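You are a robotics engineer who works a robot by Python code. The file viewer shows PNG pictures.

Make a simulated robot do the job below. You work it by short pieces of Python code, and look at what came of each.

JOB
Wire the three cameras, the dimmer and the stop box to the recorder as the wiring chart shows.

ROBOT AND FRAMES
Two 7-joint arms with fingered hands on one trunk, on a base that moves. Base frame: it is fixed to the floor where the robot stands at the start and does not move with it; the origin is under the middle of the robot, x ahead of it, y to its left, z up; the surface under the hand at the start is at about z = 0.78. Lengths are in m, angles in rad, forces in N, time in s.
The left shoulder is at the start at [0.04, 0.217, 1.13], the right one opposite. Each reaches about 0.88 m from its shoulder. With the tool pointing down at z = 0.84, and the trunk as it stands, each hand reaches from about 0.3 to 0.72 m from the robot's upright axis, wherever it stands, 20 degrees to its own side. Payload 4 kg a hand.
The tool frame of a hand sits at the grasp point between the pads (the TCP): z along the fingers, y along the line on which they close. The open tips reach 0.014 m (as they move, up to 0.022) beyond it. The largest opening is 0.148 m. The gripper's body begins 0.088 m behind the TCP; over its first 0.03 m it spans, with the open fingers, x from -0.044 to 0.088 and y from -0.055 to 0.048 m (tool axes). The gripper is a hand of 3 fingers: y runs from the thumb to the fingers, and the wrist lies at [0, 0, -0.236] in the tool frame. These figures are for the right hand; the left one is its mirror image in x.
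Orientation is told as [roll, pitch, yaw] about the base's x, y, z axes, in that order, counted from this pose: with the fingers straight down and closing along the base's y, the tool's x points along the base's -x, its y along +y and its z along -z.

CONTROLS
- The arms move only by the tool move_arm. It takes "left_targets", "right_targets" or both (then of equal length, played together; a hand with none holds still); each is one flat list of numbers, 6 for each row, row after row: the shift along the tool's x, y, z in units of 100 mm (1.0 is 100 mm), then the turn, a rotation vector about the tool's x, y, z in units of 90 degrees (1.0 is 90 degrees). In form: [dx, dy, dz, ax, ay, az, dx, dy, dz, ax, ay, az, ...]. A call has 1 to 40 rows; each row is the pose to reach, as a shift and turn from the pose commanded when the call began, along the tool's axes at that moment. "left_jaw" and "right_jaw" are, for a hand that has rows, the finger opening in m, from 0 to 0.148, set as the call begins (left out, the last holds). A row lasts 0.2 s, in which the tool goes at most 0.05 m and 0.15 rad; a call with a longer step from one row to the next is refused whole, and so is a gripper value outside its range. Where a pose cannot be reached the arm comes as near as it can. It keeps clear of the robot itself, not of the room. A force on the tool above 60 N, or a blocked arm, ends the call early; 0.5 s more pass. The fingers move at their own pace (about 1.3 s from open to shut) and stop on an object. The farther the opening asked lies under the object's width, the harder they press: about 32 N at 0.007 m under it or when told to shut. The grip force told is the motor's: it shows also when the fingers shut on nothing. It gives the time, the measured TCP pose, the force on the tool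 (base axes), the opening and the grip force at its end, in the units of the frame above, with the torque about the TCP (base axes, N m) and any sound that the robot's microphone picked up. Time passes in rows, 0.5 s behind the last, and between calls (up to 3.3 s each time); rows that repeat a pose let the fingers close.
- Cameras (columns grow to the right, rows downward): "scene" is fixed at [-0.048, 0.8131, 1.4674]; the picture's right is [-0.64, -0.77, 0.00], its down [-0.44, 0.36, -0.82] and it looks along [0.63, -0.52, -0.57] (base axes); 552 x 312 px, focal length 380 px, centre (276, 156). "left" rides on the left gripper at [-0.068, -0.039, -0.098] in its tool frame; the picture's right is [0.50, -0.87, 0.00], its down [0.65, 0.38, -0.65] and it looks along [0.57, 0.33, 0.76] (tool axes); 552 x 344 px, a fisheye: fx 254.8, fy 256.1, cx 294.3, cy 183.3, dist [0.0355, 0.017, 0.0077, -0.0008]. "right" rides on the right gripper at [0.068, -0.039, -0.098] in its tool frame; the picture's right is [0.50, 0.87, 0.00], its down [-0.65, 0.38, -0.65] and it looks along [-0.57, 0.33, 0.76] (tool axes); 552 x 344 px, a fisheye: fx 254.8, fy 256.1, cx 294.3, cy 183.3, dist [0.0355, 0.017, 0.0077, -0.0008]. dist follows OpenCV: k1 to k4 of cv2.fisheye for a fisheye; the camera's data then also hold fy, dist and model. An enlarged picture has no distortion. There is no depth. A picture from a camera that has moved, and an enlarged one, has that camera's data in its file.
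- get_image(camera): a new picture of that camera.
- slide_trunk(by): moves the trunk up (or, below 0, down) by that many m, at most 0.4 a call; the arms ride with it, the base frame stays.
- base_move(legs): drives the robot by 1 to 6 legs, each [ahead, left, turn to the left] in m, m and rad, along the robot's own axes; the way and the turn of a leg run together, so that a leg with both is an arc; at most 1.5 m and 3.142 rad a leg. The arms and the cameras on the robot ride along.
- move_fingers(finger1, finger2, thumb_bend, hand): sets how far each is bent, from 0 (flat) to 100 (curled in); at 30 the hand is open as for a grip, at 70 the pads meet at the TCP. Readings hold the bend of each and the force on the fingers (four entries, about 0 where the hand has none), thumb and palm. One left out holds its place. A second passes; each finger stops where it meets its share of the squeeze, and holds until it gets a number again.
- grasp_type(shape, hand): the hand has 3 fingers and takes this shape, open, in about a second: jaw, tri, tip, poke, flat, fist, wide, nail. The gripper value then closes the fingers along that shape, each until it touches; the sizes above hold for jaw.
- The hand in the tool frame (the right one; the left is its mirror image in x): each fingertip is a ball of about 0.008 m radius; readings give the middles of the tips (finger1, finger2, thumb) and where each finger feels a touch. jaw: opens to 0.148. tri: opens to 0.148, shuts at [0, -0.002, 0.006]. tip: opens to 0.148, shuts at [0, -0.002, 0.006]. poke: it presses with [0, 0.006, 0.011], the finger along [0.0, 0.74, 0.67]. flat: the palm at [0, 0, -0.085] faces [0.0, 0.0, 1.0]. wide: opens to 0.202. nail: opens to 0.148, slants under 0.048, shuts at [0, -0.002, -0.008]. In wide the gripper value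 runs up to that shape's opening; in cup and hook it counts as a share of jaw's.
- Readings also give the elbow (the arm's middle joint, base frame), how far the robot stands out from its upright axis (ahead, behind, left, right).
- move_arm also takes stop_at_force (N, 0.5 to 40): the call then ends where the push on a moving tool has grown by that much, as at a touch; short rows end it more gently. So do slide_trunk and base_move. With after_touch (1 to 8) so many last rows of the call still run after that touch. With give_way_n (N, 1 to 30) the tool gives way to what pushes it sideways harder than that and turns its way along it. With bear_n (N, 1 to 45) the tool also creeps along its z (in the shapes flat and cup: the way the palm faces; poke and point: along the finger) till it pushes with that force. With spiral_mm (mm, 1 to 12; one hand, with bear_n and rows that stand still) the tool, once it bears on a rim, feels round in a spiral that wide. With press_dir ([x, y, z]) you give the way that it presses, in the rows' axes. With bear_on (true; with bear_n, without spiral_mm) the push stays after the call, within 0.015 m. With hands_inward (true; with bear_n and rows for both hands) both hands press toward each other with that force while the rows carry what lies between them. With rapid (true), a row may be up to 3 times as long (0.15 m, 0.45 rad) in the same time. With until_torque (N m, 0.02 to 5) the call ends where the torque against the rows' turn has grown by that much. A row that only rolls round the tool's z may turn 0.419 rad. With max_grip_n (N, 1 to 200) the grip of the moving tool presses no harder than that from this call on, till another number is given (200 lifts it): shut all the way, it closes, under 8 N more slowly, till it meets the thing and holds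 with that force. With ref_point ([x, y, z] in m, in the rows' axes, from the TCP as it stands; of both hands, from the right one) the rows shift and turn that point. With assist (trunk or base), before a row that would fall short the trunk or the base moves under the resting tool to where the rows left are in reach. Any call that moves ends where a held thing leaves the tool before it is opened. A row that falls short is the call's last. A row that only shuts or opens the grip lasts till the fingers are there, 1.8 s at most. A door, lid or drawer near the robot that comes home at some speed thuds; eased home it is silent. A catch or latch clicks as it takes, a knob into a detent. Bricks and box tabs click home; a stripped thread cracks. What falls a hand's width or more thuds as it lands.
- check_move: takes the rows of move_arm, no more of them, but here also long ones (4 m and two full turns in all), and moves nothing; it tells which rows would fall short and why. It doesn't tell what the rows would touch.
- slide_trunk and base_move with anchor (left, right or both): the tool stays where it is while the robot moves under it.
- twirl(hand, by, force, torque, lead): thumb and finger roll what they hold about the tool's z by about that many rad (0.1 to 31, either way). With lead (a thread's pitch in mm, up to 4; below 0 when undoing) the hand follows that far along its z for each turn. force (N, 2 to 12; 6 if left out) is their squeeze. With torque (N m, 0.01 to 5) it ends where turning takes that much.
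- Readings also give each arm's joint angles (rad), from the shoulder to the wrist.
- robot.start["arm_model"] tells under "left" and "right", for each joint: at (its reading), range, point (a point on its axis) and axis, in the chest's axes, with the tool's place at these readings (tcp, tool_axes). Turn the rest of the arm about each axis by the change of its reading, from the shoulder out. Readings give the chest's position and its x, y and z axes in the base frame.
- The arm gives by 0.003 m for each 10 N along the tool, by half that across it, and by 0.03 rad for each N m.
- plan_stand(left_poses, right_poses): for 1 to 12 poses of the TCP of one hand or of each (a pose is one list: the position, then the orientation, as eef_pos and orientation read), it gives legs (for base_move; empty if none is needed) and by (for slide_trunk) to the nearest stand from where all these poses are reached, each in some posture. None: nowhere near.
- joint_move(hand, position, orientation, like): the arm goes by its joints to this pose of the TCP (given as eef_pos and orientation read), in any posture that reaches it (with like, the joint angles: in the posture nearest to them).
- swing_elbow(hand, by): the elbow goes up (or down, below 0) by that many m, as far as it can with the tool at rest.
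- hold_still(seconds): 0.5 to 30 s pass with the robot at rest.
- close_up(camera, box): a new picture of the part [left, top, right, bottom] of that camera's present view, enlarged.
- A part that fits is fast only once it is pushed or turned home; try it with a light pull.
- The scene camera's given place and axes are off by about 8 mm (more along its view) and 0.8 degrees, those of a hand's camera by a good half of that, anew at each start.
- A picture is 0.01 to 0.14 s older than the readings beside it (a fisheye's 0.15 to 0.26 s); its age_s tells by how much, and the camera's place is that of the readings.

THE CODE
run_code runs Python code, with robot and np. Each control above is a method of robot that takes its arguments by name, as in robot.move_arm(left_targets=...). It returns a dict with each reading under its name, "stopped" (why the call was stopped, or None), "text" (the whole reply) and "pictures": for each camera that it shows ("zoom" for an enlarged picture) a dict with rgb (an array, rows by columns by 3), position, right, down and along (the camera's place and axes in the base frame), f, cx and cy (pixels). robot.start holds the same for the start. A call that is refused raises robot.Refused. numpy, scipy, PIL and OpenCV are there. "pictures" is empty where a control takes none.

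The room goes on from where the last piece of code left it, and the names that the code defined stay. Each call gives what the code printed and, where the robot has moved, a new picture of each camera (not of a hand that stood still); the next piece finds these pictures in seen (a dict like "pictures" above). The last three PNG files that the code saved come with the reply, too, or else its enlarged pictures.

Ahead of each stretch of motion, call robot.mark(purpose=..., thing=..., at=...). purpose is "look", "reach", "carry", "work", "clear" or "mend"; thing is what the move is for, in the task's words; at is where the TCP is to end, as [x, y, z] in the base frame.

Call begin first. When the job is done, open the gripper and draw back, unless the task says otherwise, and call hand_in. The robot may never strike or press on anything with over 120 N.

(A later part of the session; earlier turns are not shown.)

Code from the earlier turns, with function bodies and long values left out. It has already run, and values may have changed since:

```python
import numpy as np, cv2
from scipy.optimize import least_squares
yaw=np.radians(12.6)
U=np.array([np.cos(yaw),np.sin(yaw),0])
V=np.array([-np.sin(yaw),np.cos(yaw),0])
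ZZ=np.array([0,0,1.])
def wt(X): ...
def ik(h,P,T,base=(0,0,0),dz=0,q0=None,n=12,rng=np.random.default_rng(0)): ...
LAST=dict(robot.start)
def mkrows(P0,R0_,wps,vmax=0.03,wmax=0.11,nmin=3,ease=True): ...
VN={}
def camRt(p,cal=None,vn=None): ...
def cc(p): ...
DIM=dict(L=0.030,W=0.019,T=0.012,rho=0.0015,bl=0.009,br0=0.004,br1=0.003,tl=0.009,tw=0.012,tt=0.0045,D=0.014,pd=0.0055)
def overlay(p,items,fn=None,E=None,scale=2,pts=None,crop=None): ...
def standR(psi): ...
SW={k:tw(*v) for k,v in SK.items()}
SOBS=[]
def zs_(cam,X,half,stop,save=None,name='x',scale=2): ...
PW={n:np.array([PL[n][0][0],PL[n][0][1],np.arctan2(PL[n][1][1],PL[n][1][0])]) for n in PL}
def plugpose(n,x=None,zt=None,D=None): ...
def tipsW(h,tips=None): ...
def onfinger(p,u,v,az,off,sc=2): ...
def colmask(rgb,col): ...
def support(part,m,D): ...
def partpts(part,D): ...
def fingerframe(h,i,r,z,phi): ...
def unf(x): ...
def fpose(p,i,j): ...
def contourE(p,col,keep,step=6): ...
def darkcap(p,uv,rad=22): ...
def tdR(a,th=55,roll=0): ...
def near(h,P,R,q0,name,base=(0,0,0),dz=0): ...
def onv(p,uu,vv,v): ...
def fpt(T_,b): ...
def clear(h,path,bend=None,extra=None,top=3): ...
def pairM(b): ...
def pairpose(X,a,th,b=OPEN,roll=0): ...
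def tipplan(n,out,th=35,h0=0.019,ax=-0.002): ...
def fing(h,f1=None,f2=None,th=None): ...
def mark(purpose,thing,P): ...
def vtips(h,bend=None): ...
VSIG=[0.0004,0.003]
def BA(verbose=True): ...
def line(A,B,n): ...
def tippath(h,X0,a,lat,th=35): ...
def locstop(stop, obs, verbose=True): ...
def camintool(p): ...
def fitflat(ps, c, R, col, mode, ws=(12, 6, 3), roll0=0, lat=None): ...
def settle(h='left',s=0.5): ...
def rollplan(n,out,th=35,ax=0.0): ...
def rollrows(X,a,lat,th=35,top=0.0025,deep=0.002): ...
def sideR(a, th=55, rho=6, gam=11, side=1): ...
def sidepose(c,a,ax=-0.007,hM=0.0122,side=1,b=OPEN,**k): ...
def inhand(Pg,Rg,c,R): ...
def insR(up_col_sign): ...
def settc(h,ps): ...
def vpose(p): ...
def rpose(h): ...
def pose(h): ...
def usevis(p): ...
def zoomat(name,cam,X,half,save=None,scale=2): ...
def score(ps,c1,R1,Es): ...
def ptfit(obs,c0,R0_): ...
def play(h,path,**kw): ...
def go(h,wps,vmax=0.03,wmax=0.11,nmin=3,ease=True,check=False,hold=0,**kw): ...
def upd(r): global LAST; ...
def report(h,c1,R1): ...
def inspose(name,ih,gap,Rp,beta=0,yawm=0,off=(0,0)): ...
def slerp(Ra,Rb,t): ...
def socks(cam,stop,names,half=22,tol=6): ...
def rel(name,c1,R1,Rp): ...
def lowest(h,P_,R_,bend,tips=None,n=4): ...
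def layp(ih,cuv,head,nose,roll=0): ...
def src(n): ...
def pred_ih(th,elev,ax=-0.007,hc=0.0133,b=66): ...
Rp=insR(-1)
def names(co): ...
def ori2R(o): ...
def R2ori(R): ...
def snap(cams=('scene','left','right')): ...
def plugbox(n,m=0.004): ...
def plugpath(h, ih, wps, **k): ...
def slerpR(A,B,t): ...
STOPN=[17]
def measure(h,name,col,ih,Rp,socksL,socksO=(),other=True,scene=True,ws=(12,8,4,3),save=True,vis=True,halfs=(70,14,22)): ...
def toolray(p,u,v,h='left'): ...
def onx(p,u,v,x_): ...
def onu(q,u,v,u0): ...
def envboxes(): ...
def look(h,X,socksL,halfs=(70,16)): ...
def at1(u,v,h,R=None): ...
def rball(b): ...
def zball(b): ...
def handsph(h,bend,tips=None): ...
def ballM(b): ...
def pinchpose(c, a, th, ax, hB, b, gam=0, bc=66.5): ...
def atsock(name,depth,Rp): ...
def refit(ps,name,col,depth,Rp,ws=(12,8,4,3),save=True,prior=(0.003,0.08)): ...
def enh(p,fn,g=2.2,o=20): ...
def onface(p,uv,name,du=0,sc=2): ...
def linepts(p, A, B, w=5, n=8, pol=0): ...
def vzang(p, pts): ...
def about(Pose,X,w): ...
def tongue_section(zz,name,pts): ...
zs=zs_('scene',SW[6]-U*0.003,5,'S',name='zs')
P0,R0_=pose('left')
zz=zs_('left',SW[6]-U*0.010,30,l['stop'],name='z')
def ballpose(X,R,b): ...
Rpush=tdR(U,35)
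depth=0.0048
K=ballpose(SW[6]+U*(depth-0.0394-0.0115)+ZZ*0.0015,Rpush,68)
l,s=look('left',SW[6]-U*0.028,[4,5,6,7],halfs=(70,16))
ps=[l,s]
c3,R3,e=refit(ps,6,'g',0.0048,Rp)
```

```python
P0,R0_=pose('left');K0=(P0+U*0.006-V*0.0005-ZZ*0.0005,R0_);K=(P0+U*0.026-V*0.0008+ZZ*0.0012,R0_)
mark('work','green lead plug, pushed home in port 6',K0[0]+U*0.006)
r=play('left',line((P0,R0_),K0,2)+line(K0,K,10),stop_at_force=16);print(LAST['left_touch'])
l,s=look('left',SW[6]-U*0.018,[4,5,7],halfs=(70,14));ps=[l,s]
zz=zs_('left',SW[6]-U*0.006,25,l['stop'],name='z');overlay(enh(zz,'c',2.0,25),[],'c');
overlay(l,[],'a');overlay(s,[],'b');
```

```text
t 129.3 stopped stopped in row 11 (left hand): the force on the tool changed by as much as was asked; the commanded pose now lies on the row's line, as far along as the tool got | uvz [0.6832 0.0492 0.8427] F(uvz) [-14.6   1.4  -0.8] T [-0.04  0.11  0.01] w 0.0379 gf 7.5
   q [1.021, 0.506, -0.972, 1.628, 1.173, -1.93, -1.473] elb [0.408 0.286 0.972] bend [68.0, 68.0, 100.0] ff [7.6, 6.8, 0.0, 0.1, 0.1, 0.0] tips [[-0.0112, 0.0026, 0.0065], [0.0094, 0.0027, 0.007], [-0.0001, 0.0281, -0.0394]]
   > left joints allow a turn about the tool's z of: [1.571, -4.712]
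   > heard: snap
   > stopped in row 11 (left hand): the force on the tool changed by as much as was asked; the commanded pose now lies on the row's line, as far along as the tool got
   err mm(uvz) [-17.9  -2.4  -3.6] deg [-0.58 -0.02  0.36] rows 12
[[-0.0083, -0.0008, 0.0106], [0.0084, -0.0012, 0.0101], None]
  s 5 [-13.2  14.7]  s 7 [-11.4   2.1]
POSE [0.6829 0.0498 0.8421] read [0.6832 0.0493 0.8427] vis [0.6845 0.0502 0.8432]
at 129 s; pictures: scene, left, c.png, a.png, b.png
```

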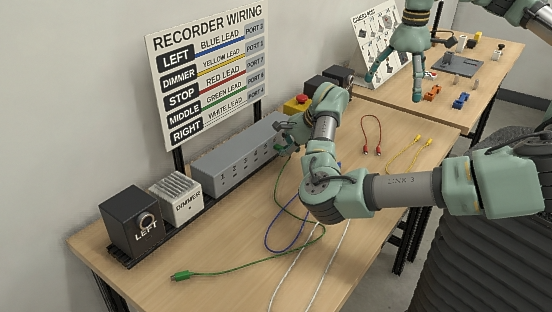

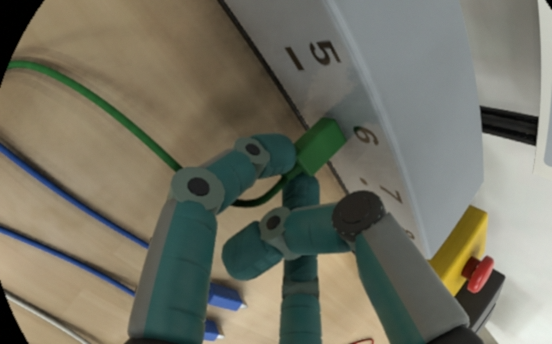

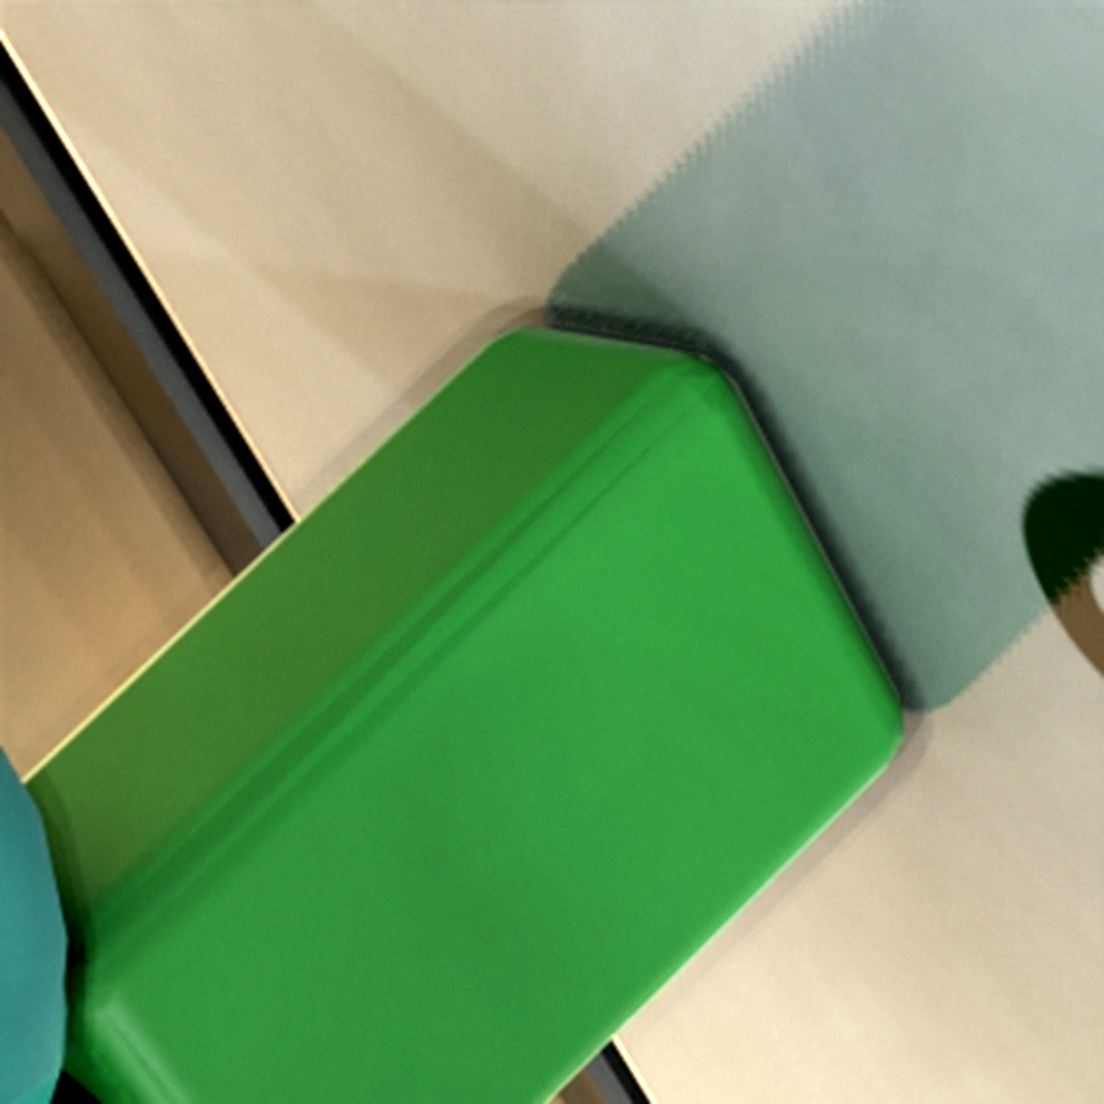

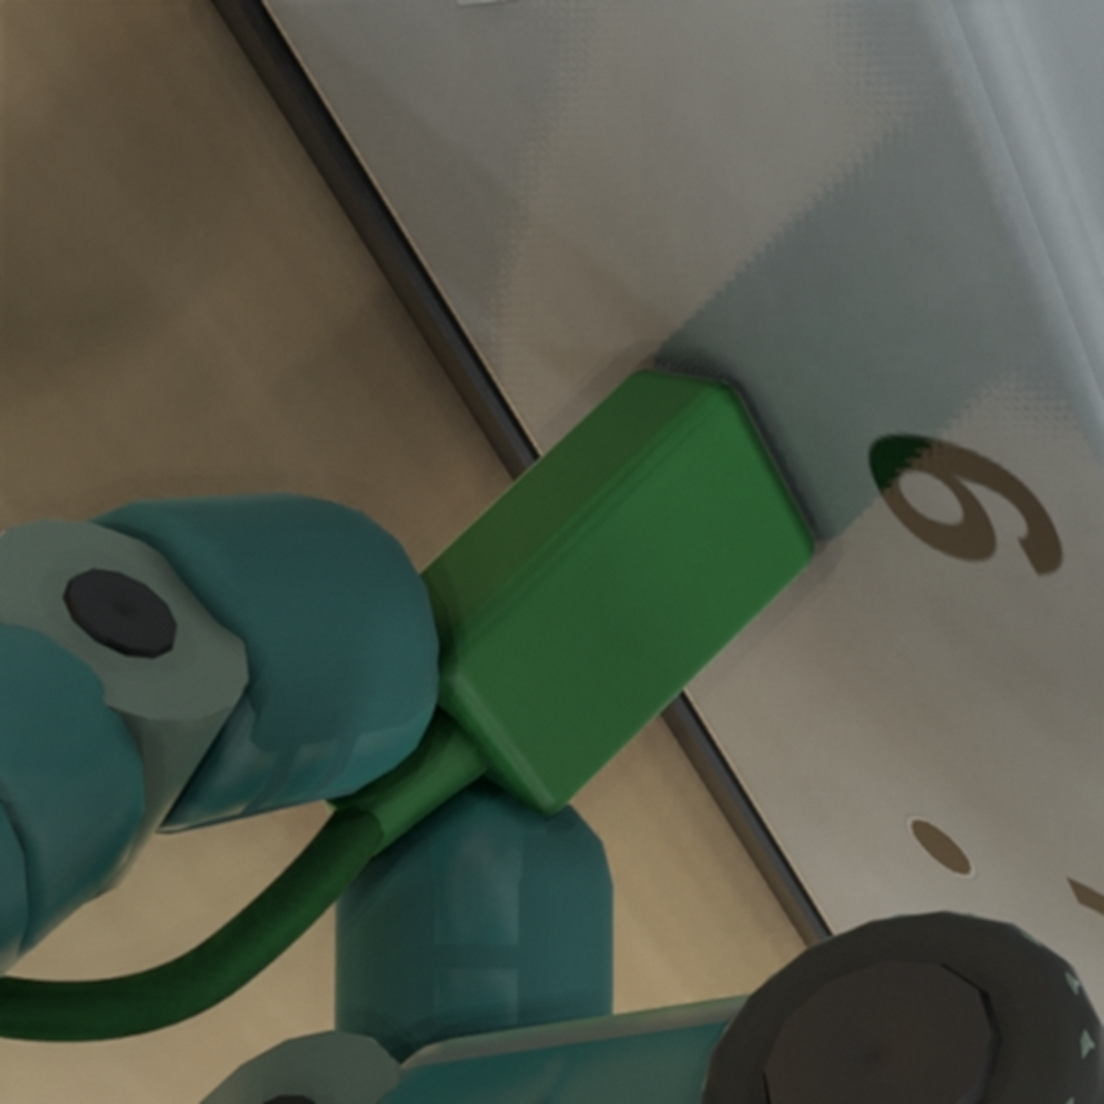

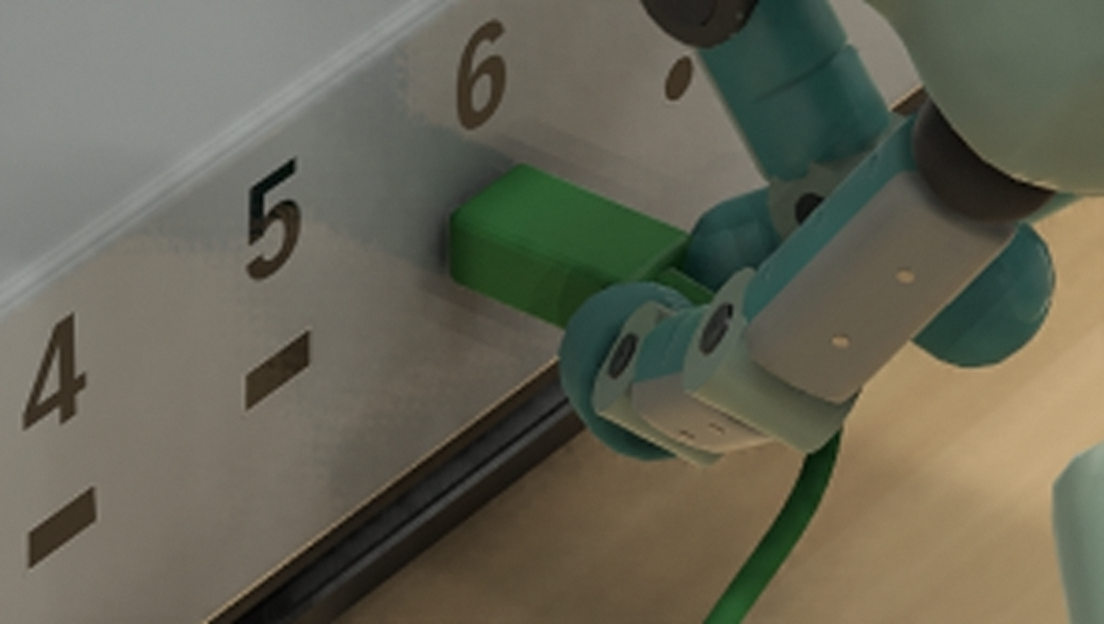

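```python
c3,R3,e=refit(ps,6,'g',0.0094,Rp)
for p in ps: refit([p],6,'g',0.0094,Rp,save=False)
print(VSIG, VN[l['stop']]);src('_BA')
```

```text
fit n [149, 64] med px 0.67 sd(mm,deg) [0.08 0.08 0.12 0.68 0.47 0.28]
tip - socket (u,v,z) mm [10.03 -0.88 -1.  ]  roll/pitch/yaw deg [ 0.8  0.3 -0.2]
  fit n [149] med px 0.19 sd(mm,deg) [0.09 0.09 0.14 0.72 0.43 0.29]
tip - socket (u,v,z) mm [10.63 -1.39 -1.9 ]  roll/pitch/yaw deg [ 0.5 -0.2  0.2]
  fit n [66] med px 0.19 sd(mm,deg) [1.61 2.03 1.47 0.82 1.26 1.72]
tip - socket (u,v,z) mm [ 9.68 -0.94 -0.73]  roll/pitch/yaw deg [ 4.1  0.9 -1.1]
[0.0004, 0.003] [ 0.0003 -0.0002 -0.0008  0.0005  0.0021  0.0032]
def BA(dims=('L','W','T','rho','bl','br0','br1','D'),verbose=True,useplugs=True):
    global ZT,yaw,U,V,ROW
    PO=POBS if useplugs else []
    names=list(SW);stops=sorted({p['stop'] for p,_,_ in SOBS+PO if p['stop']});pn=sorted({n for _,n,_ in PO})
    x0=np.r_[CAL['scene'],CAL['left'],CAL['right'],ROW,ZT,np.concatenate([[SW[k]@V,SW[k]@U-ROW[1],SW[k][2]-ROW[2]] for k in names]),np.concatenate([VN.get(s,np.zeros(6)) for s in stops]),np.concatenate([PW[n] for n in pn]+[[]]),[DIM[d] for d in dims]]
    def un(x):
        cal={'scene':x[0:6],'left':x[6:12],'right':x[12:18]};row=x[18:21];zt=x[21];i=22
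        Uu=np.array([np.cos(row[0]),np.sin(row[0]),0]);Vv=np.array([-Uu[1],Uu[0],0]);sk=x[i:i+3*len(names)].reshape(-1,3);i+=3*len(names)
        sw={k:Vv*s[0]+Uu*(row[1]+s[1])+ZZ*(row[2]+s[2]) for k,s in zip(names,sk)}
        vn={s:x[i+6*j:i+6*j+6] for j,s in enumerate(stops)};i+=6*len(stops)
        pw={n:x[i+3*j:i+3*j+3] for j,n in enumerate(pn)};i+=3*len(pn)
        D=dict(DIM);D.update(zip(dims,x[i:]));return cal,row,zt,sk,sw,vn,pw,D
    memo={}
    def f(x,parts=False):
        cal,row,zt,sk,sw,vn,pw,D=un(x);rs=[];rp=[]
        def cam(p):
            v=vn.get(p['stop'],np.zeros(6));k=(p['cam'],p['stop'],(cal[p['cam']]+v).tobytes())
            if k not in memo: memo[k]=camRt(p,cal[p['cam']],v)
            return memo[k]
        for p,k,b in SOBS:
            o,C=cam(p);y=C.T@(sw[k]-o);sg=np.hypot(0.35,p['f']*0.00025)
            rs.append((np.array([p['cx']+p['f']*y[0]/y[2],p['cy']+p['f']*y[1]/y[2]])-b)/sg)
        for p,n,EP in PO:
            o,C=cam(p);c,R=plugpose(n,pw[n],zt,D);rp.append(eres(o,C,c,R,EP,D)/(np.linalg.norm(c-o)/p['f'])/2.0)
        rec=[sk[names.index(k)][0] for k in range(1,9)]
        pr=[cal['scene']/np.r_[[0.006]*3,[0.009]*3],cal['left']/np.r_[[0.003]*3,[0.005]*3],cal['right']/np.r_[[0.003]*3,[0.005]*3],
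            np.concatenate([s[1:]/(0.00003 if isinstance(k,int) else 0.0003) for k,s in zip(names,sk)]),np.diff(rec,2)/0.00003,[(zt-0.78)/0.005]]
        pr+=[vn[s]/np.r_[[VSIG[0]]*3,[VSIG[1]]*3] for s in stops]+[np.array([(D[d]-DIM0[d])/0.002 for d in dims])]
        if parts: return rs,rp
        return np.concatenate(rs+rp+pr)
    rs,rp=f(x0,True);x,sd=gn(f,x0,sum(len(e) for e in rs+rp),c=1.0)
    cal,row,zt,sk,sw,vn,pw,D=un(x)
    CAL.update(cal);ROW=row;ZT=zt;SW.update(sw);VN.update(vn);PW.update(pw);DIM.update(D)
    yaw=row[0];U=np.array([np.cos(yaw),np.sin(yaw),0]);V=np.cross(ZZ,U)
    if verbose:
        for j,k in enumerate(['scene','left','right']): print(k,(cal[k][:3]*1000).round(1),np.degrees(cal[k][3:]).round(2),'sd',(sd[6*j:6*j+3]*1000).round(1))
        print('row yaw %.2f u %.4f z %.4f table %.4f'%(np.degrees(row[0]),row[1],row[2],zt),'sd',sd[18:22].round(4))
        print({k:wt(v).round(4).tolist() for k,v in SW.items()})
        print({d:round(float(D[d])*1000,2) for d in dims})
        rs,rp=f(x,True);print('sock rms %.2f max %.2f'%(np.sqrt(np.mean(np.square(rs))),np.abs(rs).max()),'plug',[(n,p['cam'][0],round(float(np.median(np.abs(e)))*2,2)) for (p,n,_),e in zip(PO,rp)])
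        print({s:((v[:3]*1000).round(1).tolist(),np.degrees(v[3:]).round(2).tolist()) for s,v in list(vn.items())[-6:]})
at 129 s; pictures: a.png, b.png
```

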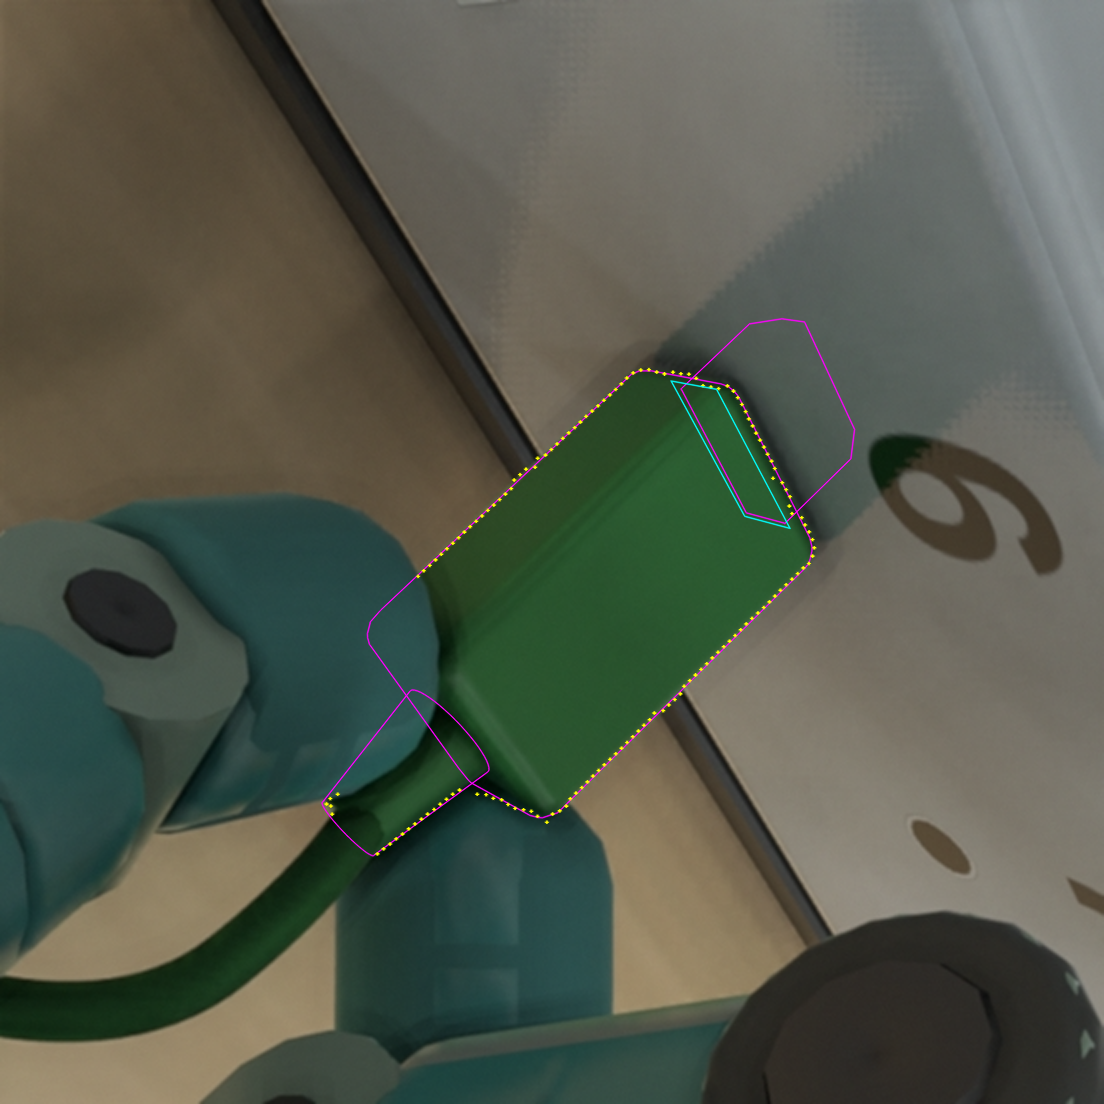

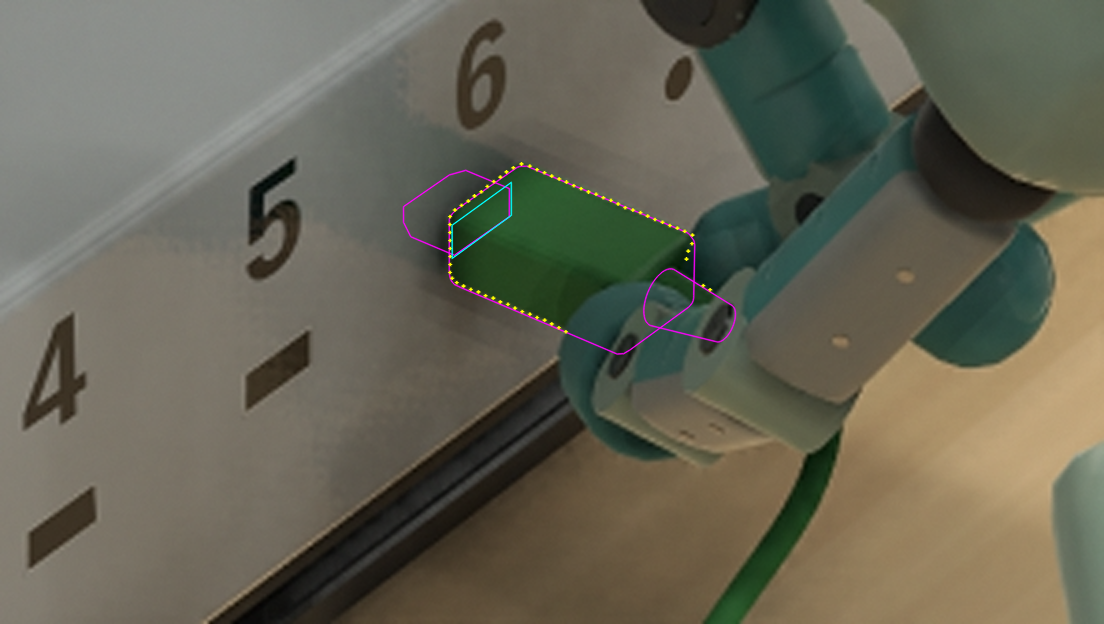

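```python
DIMBA=dict(DIM)
for k in ['L','W','T','bl','br0','br1','D']: DIM[k]=DIMBA[k]*0.981
def localize(stop):
    obs=[(p,k,b) for p,k,b in SOBS if p.get('stop')==stop]
    if not obs: return
    def f(v):
        rs=[]
        for p,k,b in obs:
            o,C=camRt(p,vn=v);y=C.T@(SW[k]-o);rs.append((np.array([p['cx']+p['f']*y[0]/y[2],p['cy']+p['f']*y[1]/y[2]])-b)/np.hypot(0.35,p['f']/y[2]*(0.0001 if isinstance(k,int) else 0.0004)))
        return np.concatenate(rs+[v[:3]/0.0009,v[3:]/0.0035])
    r=least_squares(f,np.zeros(6),x_scale=[1e-3]*3+[3e-3]*3,loss='soft_l1');VN[stop]=r.x;print('  loc',stop,(r.x[:3]*1000).round(1),np.degrees(r.x[3:]).round(2),'res %.1f'%np.abs(r.fun[:-6]).max())
def look(h,X,socksL,halfs=(70,16)):
    STOPN[0]+=1;st=h[0].upper()+str(STOPN[0]);snap(('scene',h));socks(h,st,socksL);localize(st)
    l=zs_(h,X,halfs[0],st,name='l');s=zs_('scene',X,halfs[1],'S',name='s')
    print('POSE',wt(pose(h)[0]),'read',wt(rpose(h)[0]),'vis',wt(vpose(l)[0]));return l,s
localize(l['stop']);refit(ps,6,'g',0.0094,Rp,save=False);refit([l],6,'g',0.0094,Rp,save=False)
print({k:(wt(np.r_[v[:2],0]).round(4)[:2],round(np.degrees(v[2]-yaw),1)) for k,v in PW.items()})
cb,Rb=plugpose('b1');a=Rb[:,0]
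q0=LAST['left_joint angles']
for th in(45,50):
  for gam in (0,12):
    G=pinchpose(cb,a,th,-0.004,0.0112,64.6,gam=gam,bc=67);qg=near('left',*G,q0,'b1 %d %d'%(th,gam));lowest('left',*G,[64.6,64.6,100],n=20) if gam==0 else None
def pred_ih(th,elev,ax=-0.005,hc=0.003):
    a_=np.array([1.,0,0]);R=sideR(a_,th=th,rho=0,gam=elev);P=np.array([ax,0,hc])-R@np.array([0,0.004,0.008])
    return inhand(P,R,np.zeros(3),standR(0))
ihp=pred_ih(52,4)
for nm in['LEFT',3,4]:
    I=inspose(nm,ihp,-0.004,Rp,1);near('left',*I,qg,str(nm));clear('left',[I],[66,66,100],{'g2':plugbox('g2')},4)
```

```text
loc L43 [ 0.5 -0.2 -0.9] [0.01 0.03 0.09] res 0.2
  fit n [148, 66] med px 0.28 sd(mm,deg) [0.06 0.07 0.09 0.55 0.42 0.29]
tip - socket (u,v,z) mm [ 9.78 -0.37 -0.35]  roll/pitch/yaw deg [0.6 0.2 0.1]
  fit n [149] med px 0.17 sd(mm,deg) [0.09 0.09 0.14 1.03 0.38 0.26]
tip - socket (u,v,z) mm [9.4  0.06 0.36]  roll/pitch/yaw deg [-0.1  0.1  0.1]
{'b1': (array([ 0.5868, -0.0192]), np.float64(-77.1)), 'b2': (array([ 0.5476, -0.0281]), np.float64(-77.4)), 'w1': (array([ 0.4714, -0.0098]), np.float64(-82.2)), 'w2': (array([ 0.4316, -0.0152]), np.float64(-82.0)), 'g1': (array([0.6728, 0.4749]), np.float64(35.5)), 'g2': (array([0.6179, 0.5085]), np.float64(56.0)), 'r1': (array([ 0.5245, -0.1654]), np.float64(119.3)), 'r2': (array([ 0.4895, -0.1853]), np.float64(119.4)), 'g1_old': (array([0.6513, 0.4865]), np.float64(55.7))}
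b1 45 0 left [ 1.76  0.58 -2.5   1.62  0.28  0.18 -1.92] elb [0.44 0.31 1.17] m 0.07
   over table mm [(1.3, 'f1tip'), (1.3, 'f2tip'), (3.2, 'f1ball'), (3.2, 'f2ball'), (3.4, 'f1dist'), (3.4, 'f2dist'), (6.7, 'f1dip'), (6.7, 'f2dip'), (15.1, 'f1mid'), (15.1, 'f2mid'), (18.0, 'thtip'), (20.0, 'thdist'), (20.1, 'f1pip'), (20.1, 'f2pip'), (20.2, 'thball'), (23.1, 'thdip'), (40.1, 'f1prox'), (40.1, 'f2prox'), (41.6, 'thmid'), (56.7, 'thpip')]
b1 45 12 left [ 1.72  0.56 -2.47  1.46 -0.04  0.49 -1.91] elb [0.44 0.3  1.16] m 0.09
b1 50 0 left [ 1.67  0.66 -2.38  1.62  0.24  0.19 -1.98] elb [0.43 0.33 1.14] m 0.19
   over table mm [(1.3, 'f1tip'), (1.3, 'f2tip'), (2.8, 'f1dist'), (2.8, 'f2dist'), (3.2, 'f1ball'), (3.2, 'f2ball'), (5.4, 'f1dip'), (5.4, 'f2dip'), (12.7, 'f1mid'), (12.7, 'f2mid'), (14.3, 'thtip'), (16.1, 'thball'), (16.5, 'f1pip'), (16.5, 'f2pip'), (17.2, 'thdist'), (21.2, 'thdip'), (34.9, 'f1prox'), (34.9, 'f2prox'), (40.1, 'thmid'), (50.1, 'body')]
b1 50 12 left [ 1.66  0.61 -2.4   1.44 -0.    0.53 -2.02] elb [0.44 0.32 1.14] m 0.17
LEFT left [ 1.39  1.   -2.33  1.46  0.41 -1.69 -1.76] elb [0.36 0.44 1.07] m 0.24
   clearance mm: [('g2', np.float64(-2.1), 'f2pip', 0), ('table', np.float64(9.5), 'f2pip', 0), ('LEFTlens', np.float64(16.9), 'f1dist', 0), ('LEFT', np.float64(19.2), 'f1tip', 0)]
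3 left [ 1.47  0.25 -2.46  1.41  1.34 -2.29 -1.37] elb [0.45 0.19 1.07] m 0.10
   clearance mm: [('table', np.float64(9.6), 'f2pip', 0), ('rec', np.float64(19.3), 'f1tip', 0), ('rail', np.float64(31.8), 'f2tip', 0), ('chart', np.float64(99.2), 'f1tip', 0)]
4 left [ 1.49  0.09 -2.57  1.32  1.46 -2.2  -1.38] elb [0.45 0.13 1.08] m 0.00
   clearance mm: [('table', np.float64(9.6), 'f2pip', 0), ('rec', np.float64(19.3), 'f1tip', 0), ('rail', np.float64(31.8), 'f2tip', 0), ('chart', np.float64(99.2), 'f1tip', 0)]
at 129 s; pictures: none, as the robot has not moved
```

```python
OBST={}
def setobst(n,c_,R_): OBST[n]=(np.array(c_),np.array(R_))
for n in['b1','b2','w1','w2','g2','r1','r2']: setobst(n,*plugpose(n))
setobst('in6',*atsock(6,0.0094,Rp))
def clearp(h,path,bend,skip=(),top=4):
    S=handsph(h,bend);C=np.array([s_[1] for s_ in S]);Rr=np.array([s_[2] for s_ in S]);res={}
    for j,(P_,R_) in enumerate(path):
        Xw=C@R_.T+P_
        for n,(c_,Rb_) in OBST.items():
            if n in skip: continue
            Y=(Xw-c_)@Rb_
            d=np.minimum(np.linalg.norm(Y-np.clip(Y,[-.015,-.0085,-.006],[.015,.0085,.006]),axis=1),np.linalg.norm(Y-np.clip(Y,[-.025,-.004,-.003],[.0245,.004,.003]),axis=1))-Rr;i=int(np.argmin(d))
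            if n not in res or d[i]<res[n][0]: res[n]=(d[i],S[i][0],j)
    print('   plugs mm:',[(k,round(float(v[0])*1000,1),v[1],v[2]) for k,v in sorted(res.items(),key=lambda x_:x_[1][0])[:top]]);clear(h,path,bend,top=3)
def track(h,path,q0=None,base=None,dz=0,every=4):
    q=np.array(LAST[h+'_joint angles'] if q0 is None else q0);base=BASE if base is None else base
    for j,(P_,R_) in enumerate(path):
        s_=ik(h,P_,R_,base,dz,q0=q,n=1)
        if not s_: print('   row',j,'no ik');continue
        dq=np.abs(s_[0][0]-q).max();q=s_[0][0]
        if j%every==every-1 or j==len(path)-1 or dq>0.35: print('   ',j,q.round(2),'elb',wt(s_[0][1]).round(2),'m %.2f dq %.2f'%(s_[0][2],dq))
    return q
BASE=(0,0,0)
for gap in(-0.004,0.006): clearp('left',[inspose('LEFT',ihp,gap,Rp,1)],[66,66,100],skip=['b1'])
TH=48;GAM=10
G=pinchpose(cb,a,TH,-0.004,0.0112,64.6,gam=GAM,bc=67);Hh=(G[0]+ZZ*0.024,G[1])
P0,R0_=pose('left')
wps=[(P0-U*0.014+ZZ*0.006,R0_),(P0-U*0.04+ZZ*0.02-V*0.015,slerpR(R0_,G[1],0.3)),(Hh[0]+ZZ*0.015+U*0.006,slerpR(R0_,G[1],0.85)),Hh]
path=go('left',wps,wmax=0.13,check=True);clearp('left',path,[68,68,100]);qg=track('left',path)
clearp('left',[G],[64.6,64.6,100])
```

```text
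plugs mm: [('g2', 12.2, 'f2prox', 0), ('w1', 289.9, 'wrist', 0), ('in6', 290.5, 'wrist', 0), ('w2', 301.4, 'wrist', 0)]
   clearance mm: [('table', np.float64(9.5), 'f2pip', 0), ('LEFTlens', np.float64(16.9), 'f1dist', 0), ('LEFT', np.float64(19.2), 'f1tip', 0)]
   plugs mm: [('g2', 6.7, 'f2pip', 0), ('w1', 289.0, 'wrist', 0), ('in6', 295.6, 'wrist', 0), ('w2', 299.5, 'wrist', 0)]
   clearance mm: [('table', np.float64(9.5), 'f2pip', 0), ('LEFTlens', np.float64(24.2), 'f1tip', 0), ('LEFT', np.float64(29.2), 'f1tip', 0)]
18 rows: every row is in reach
left fingertips at the last pose, as now bent (base frame): [[0.59, 0.124, 0.82], [0.57, 0.118, 0.82], [0.564, 0.17, 0.832]]
   plugs mm: [('in6', -0.5, 'f1ball', 0), ('b1', 11.7, 'f1tip', 17), ('b2', 17.5, 'f2dist', 17), ('w1', 70.3, 'f2pip', 17)]
   clearance mm: [('table', np.float64(27.4), 'f1tip', 17), ('rec', np.float64(37.9), 'f1ball', 0), ('rail', np.float64(53.0), 'f1tip', 0)]
    3 [ 0.99  0.57 -0.96  1.78  1.21 -1.89 -1.56] elb [0.4  0.31 0.97] m 0.73 dq 0.12
    7 [ 0.91  0.69 -0.88  1.85  1.27 -1.51 -2.17] elb [0.38 0.35 0.96] m 0.67 dq 0.13
    11 [ 0.86  0.7  -0.85  1.78  1.47 -1.29 -2.76] elb [0.37 0.36 0.95] m 0.24 dq 0.16
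   row 13 no ik
   row 14 no ik
   row 15 no ik
   row 16 no ik
   row 17 no ik
   plugs mm: [('b1', 1.6, 'f2ball', 0), ('b2', 3.4, 'f2dip', 0), ('in6', 48.9, 'cam', 0), ('w1', 60.3, 'f2pip', 0)]
   clearance mm: [('table', np.float64(1.3), 'f1tip', 0), ('rec', np.float64(45.3), 'cam', 0), ('rail', np.float64(90.7), 'f1pip', 0)]
at 129 s; pictures: scene
```

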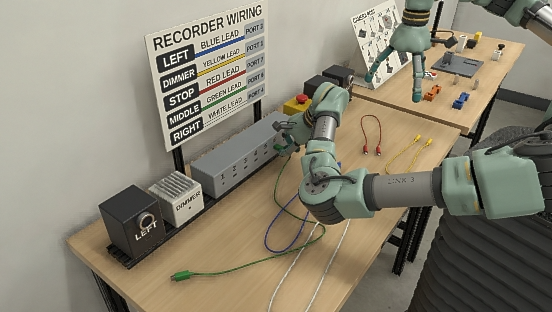

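```python
G=pinchpose(cb,a,TH,-0.004,0.0112,64,gam=GAM,bc=67)
mark('reach','blue lead plug for the LEFT camera',G[0])
play('left',path);fing('left',64,64)
l,s=look('left',cb,[7,8],halfs=(70,16));usevis(l)
c1,R1,Es=fitflat([l,s],cb,Rb,'b','stand',ws=(20,10,6,3));overlay(l,[(c1,R1,'b')],'a',Es[0]);overlay(s,[(c1,R1,'b')],'b',Es[1])
```

```text
t 132.3 stopped stopped in row 4 (left hand): the held thing left the tool; the commanded pose is now the measured one | uvz [0.6741 0.0493 0.8527] F(uvz) [-0.1  1.   0.1] T [ 0.01  0.01 -0.04] w 0.0361 gf 0.0
   q [1.759, 0.536, -2.14, 1.707, 1.302, -1.216, -1.127] elb [0.443 0.285 1.177] bend [68.0, 68.0, 100.0] ff [0.0, 0.0, 0.1, 0.1, 0.0, 0.0] tips [[-0.0106, 0.0063, 0.0055], [0.0099, 0.0063, 0.0062], [-0.0001, 0.0281, -0.0394]]
   > left joints allow a turn about the tool's z of: [1.92, -4.189]
   > stopped in row 4 (left hand): the held thing left the tool; the commanded pose is now the measured one
   err mm(uvz) [87.9 65.3 27.6] deg [ -9.76 -57.17 -64.52] rows 18
t 133.3 stopped None | uvz [0.6731 0.0506 0.8517] F(uvz) [-0.7  0.3  0.4] T [-0.   -0.02  0.02] w 0.036 gf 0.1
   q [1.759, 0.538, -2.142, 1.707, 1.302, -1.218, -1.126] elb [0.444 0.286 1.174] bend [64.0, 64.0, 99.0] ff [0.1, 0.0, 0.1, 0.0, 0.0, 0.0] tips [[-0.0157, 0.0098, 0.006], [0.016, 0.0093, 0.0062], [-0.0001, 0.0281, -0.0394]]
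  s 7 [5.8 5.5]  s 8 None
  loc L44 [-0.3 -0.3  0.1] [ 0.04 -0.05 -0.02] res 0.0
POSE [0.6738 0.0498 0.8521] read [0.6731 0.0506 0.8517] vis [0.6727 0.0508 0.8526]
  visual-read tcp mm [-0.4  0.2  0.9] [ 0.02 -0.05 -0.07]
  flat fit uvz [ 0.5867 -0.0202  0.7868] yaw -76.2 roll 0.8 dz 0.0 n [77, 122] med 0.62
at 133 s; pictures: scene, left, a.png, b.png
```

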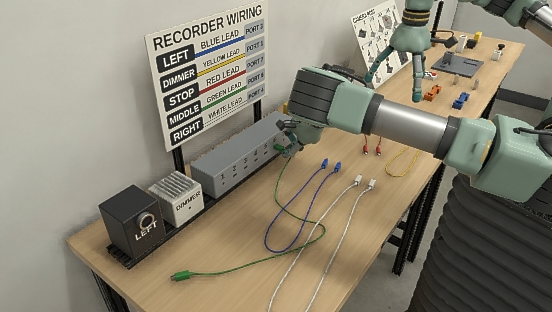

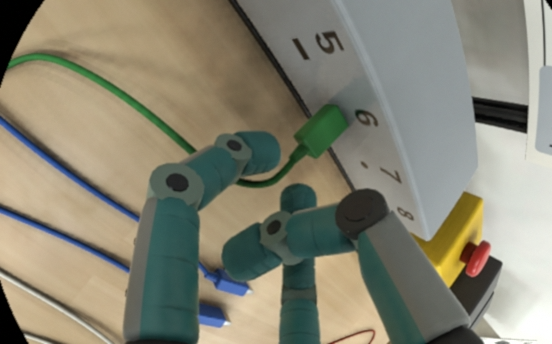

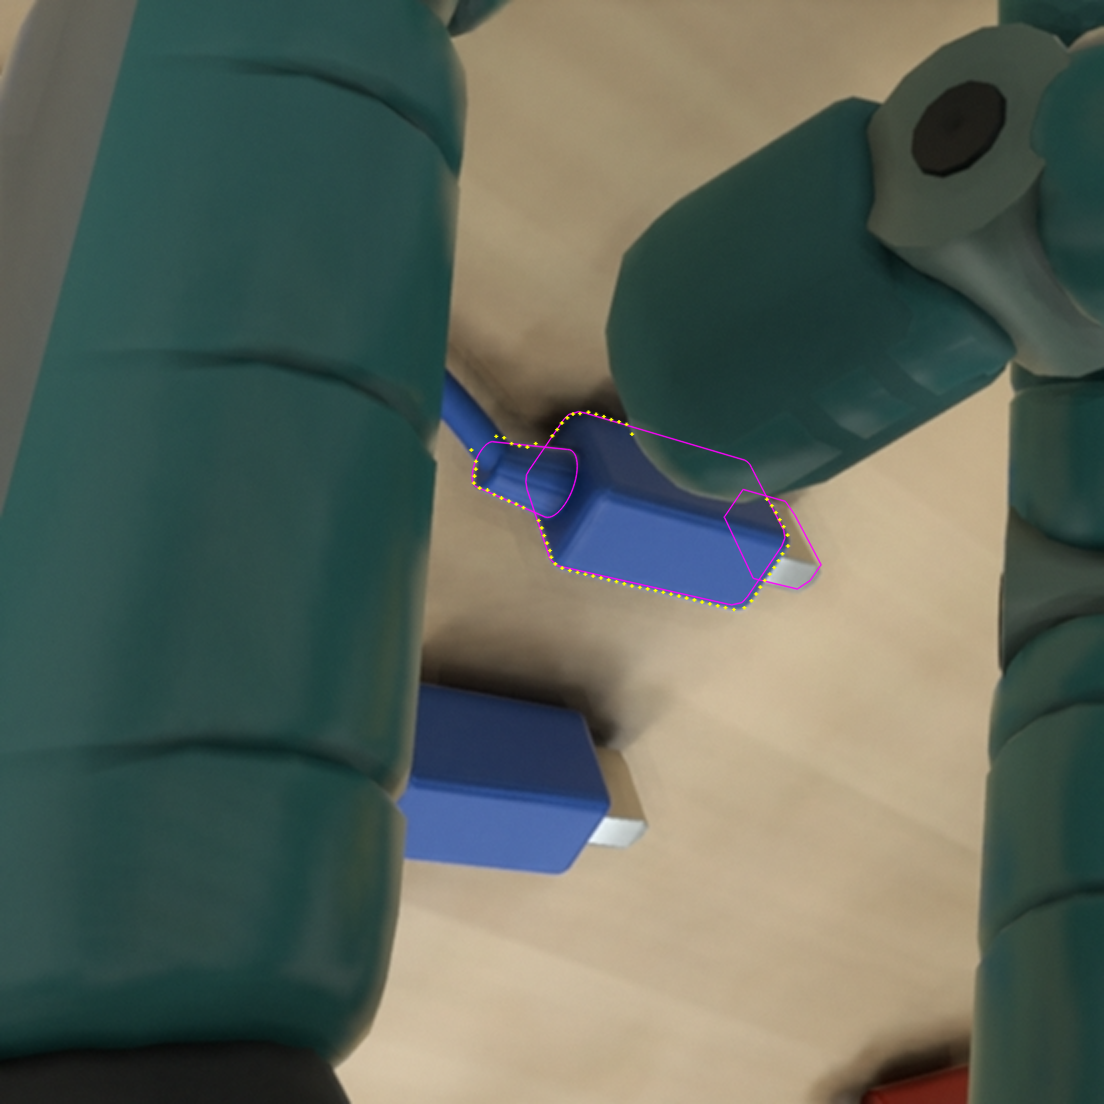

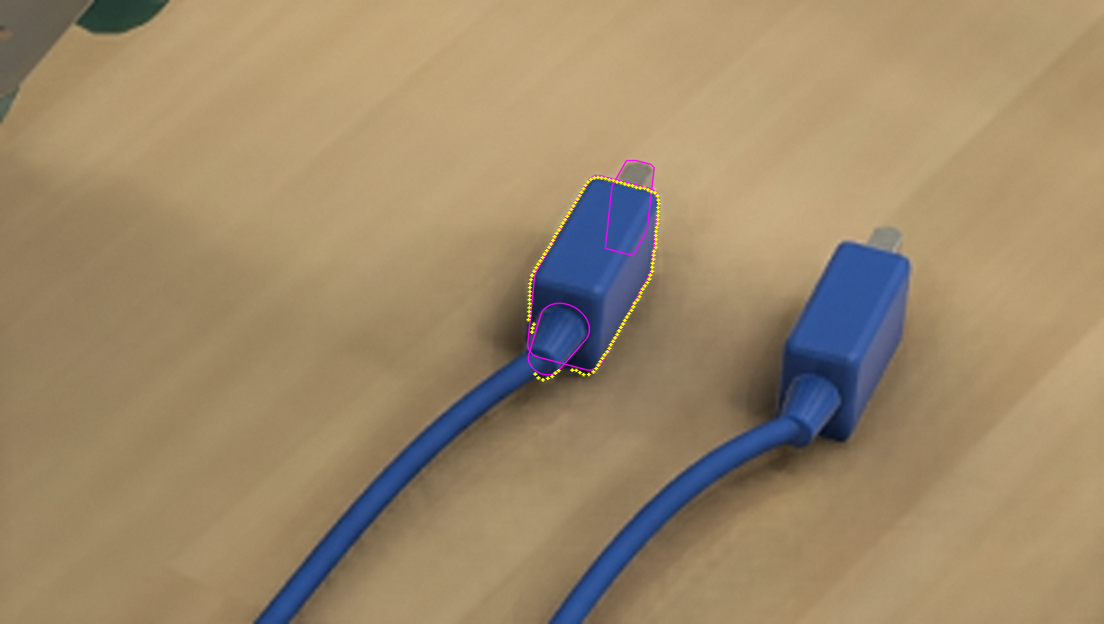

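```python
cb,Rb=c1.copy(),R1.copy();a=Rb[:,0].copy();a[2]=0;a/=np.linalg.norm(a)
G=pinchpose(cb,a,TH,-0.004,0.0112,64,gam=GAM,bc=67);Hh=(G[0]+ZZ*0.021,G[1])
P0,R0_=pose('left')
wps=[(P0*0.55+Hh[0]*0.45+ZZ*0.02,slerpR(R0_,G[1],0.5)),(Hh[0]+ZZ*0.012+U*0.006,slerpR(R0_,G[1],0.9)),Hh]
path=mkrows(P0,R0_,wps,wmax=0.13);clearp('left',path,[64,64,100])
r=play('left',path+[path[-1]])
l,s=look('left',cb,[6,7,8][1:],halfs=(70,16));usevis(l)
c1,R1,Es=fitflat([l],cb,Rb,'b','stand',ws=(20,10,6,3));overlay(l,[(c1,R1,'b')],'a',Es[0]);overlay(s,[(c1,R1,'b')],'b')
```

```text
plugs mm: [('in6', 10.1, 'f1ball', 0), ('b1', 10.7, 'f1tip', 13), ('b2', 11.2, 'f2dist', 13), ('w1', 65.7, 'f2pip', 13)]
   clearance mm: [('table', np.float64(22.4), 'f1tip', 13), ('rec', np.float64(44.9), 'f1ball', 0), ('rail', np.float64(62.2), 'f1tip', 0)]
t 137.0 stopped None | uvz [ 0.5852 -0.0151  0.8215] F(uvz) [-0.4  0.4 -0.2] T [ 0.01 -0.    0.  ] w 0.0363 gf 0.1
   q [1.799, 0.581, -2.525, 1.555, 0.182, 0.44, -2.051] elb [0.44  0.309 1.176] bend [64.0, 64.0, 100.0] ff [0.0, 0.0, 0.0, 0.0, 0.0, 0.1] tips [[-0.0161, 0.0095, 0.0059], [0.016, 0.0093, 0.0062], [-0.0001, 0.0281, -0.0394]]
   > left joints allow a turn about the tool's z of: [1.92, -5.061]
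   err mm(uvz) [-1.   1.6  0.4] deg [0.03 0.16 0.12] rows 15

POSE [ 0.5852 -0.0151  0.8215] read [ 0.5852 -0.0151  0.8215] vis [ 0.5868 -0.0158  0.821 ]
  visual-read tcp mm [ 1.6 -0.7 -0.5] [-0.06  0.21 -0.11]
  flat fit uvz [ 0.588  -0.0216  0.7883] yaw -78.2 roll -6.2 dz 1.2 n [109] med 0.59
at 137 s; pictures: scene, left, a.png, b.png
```

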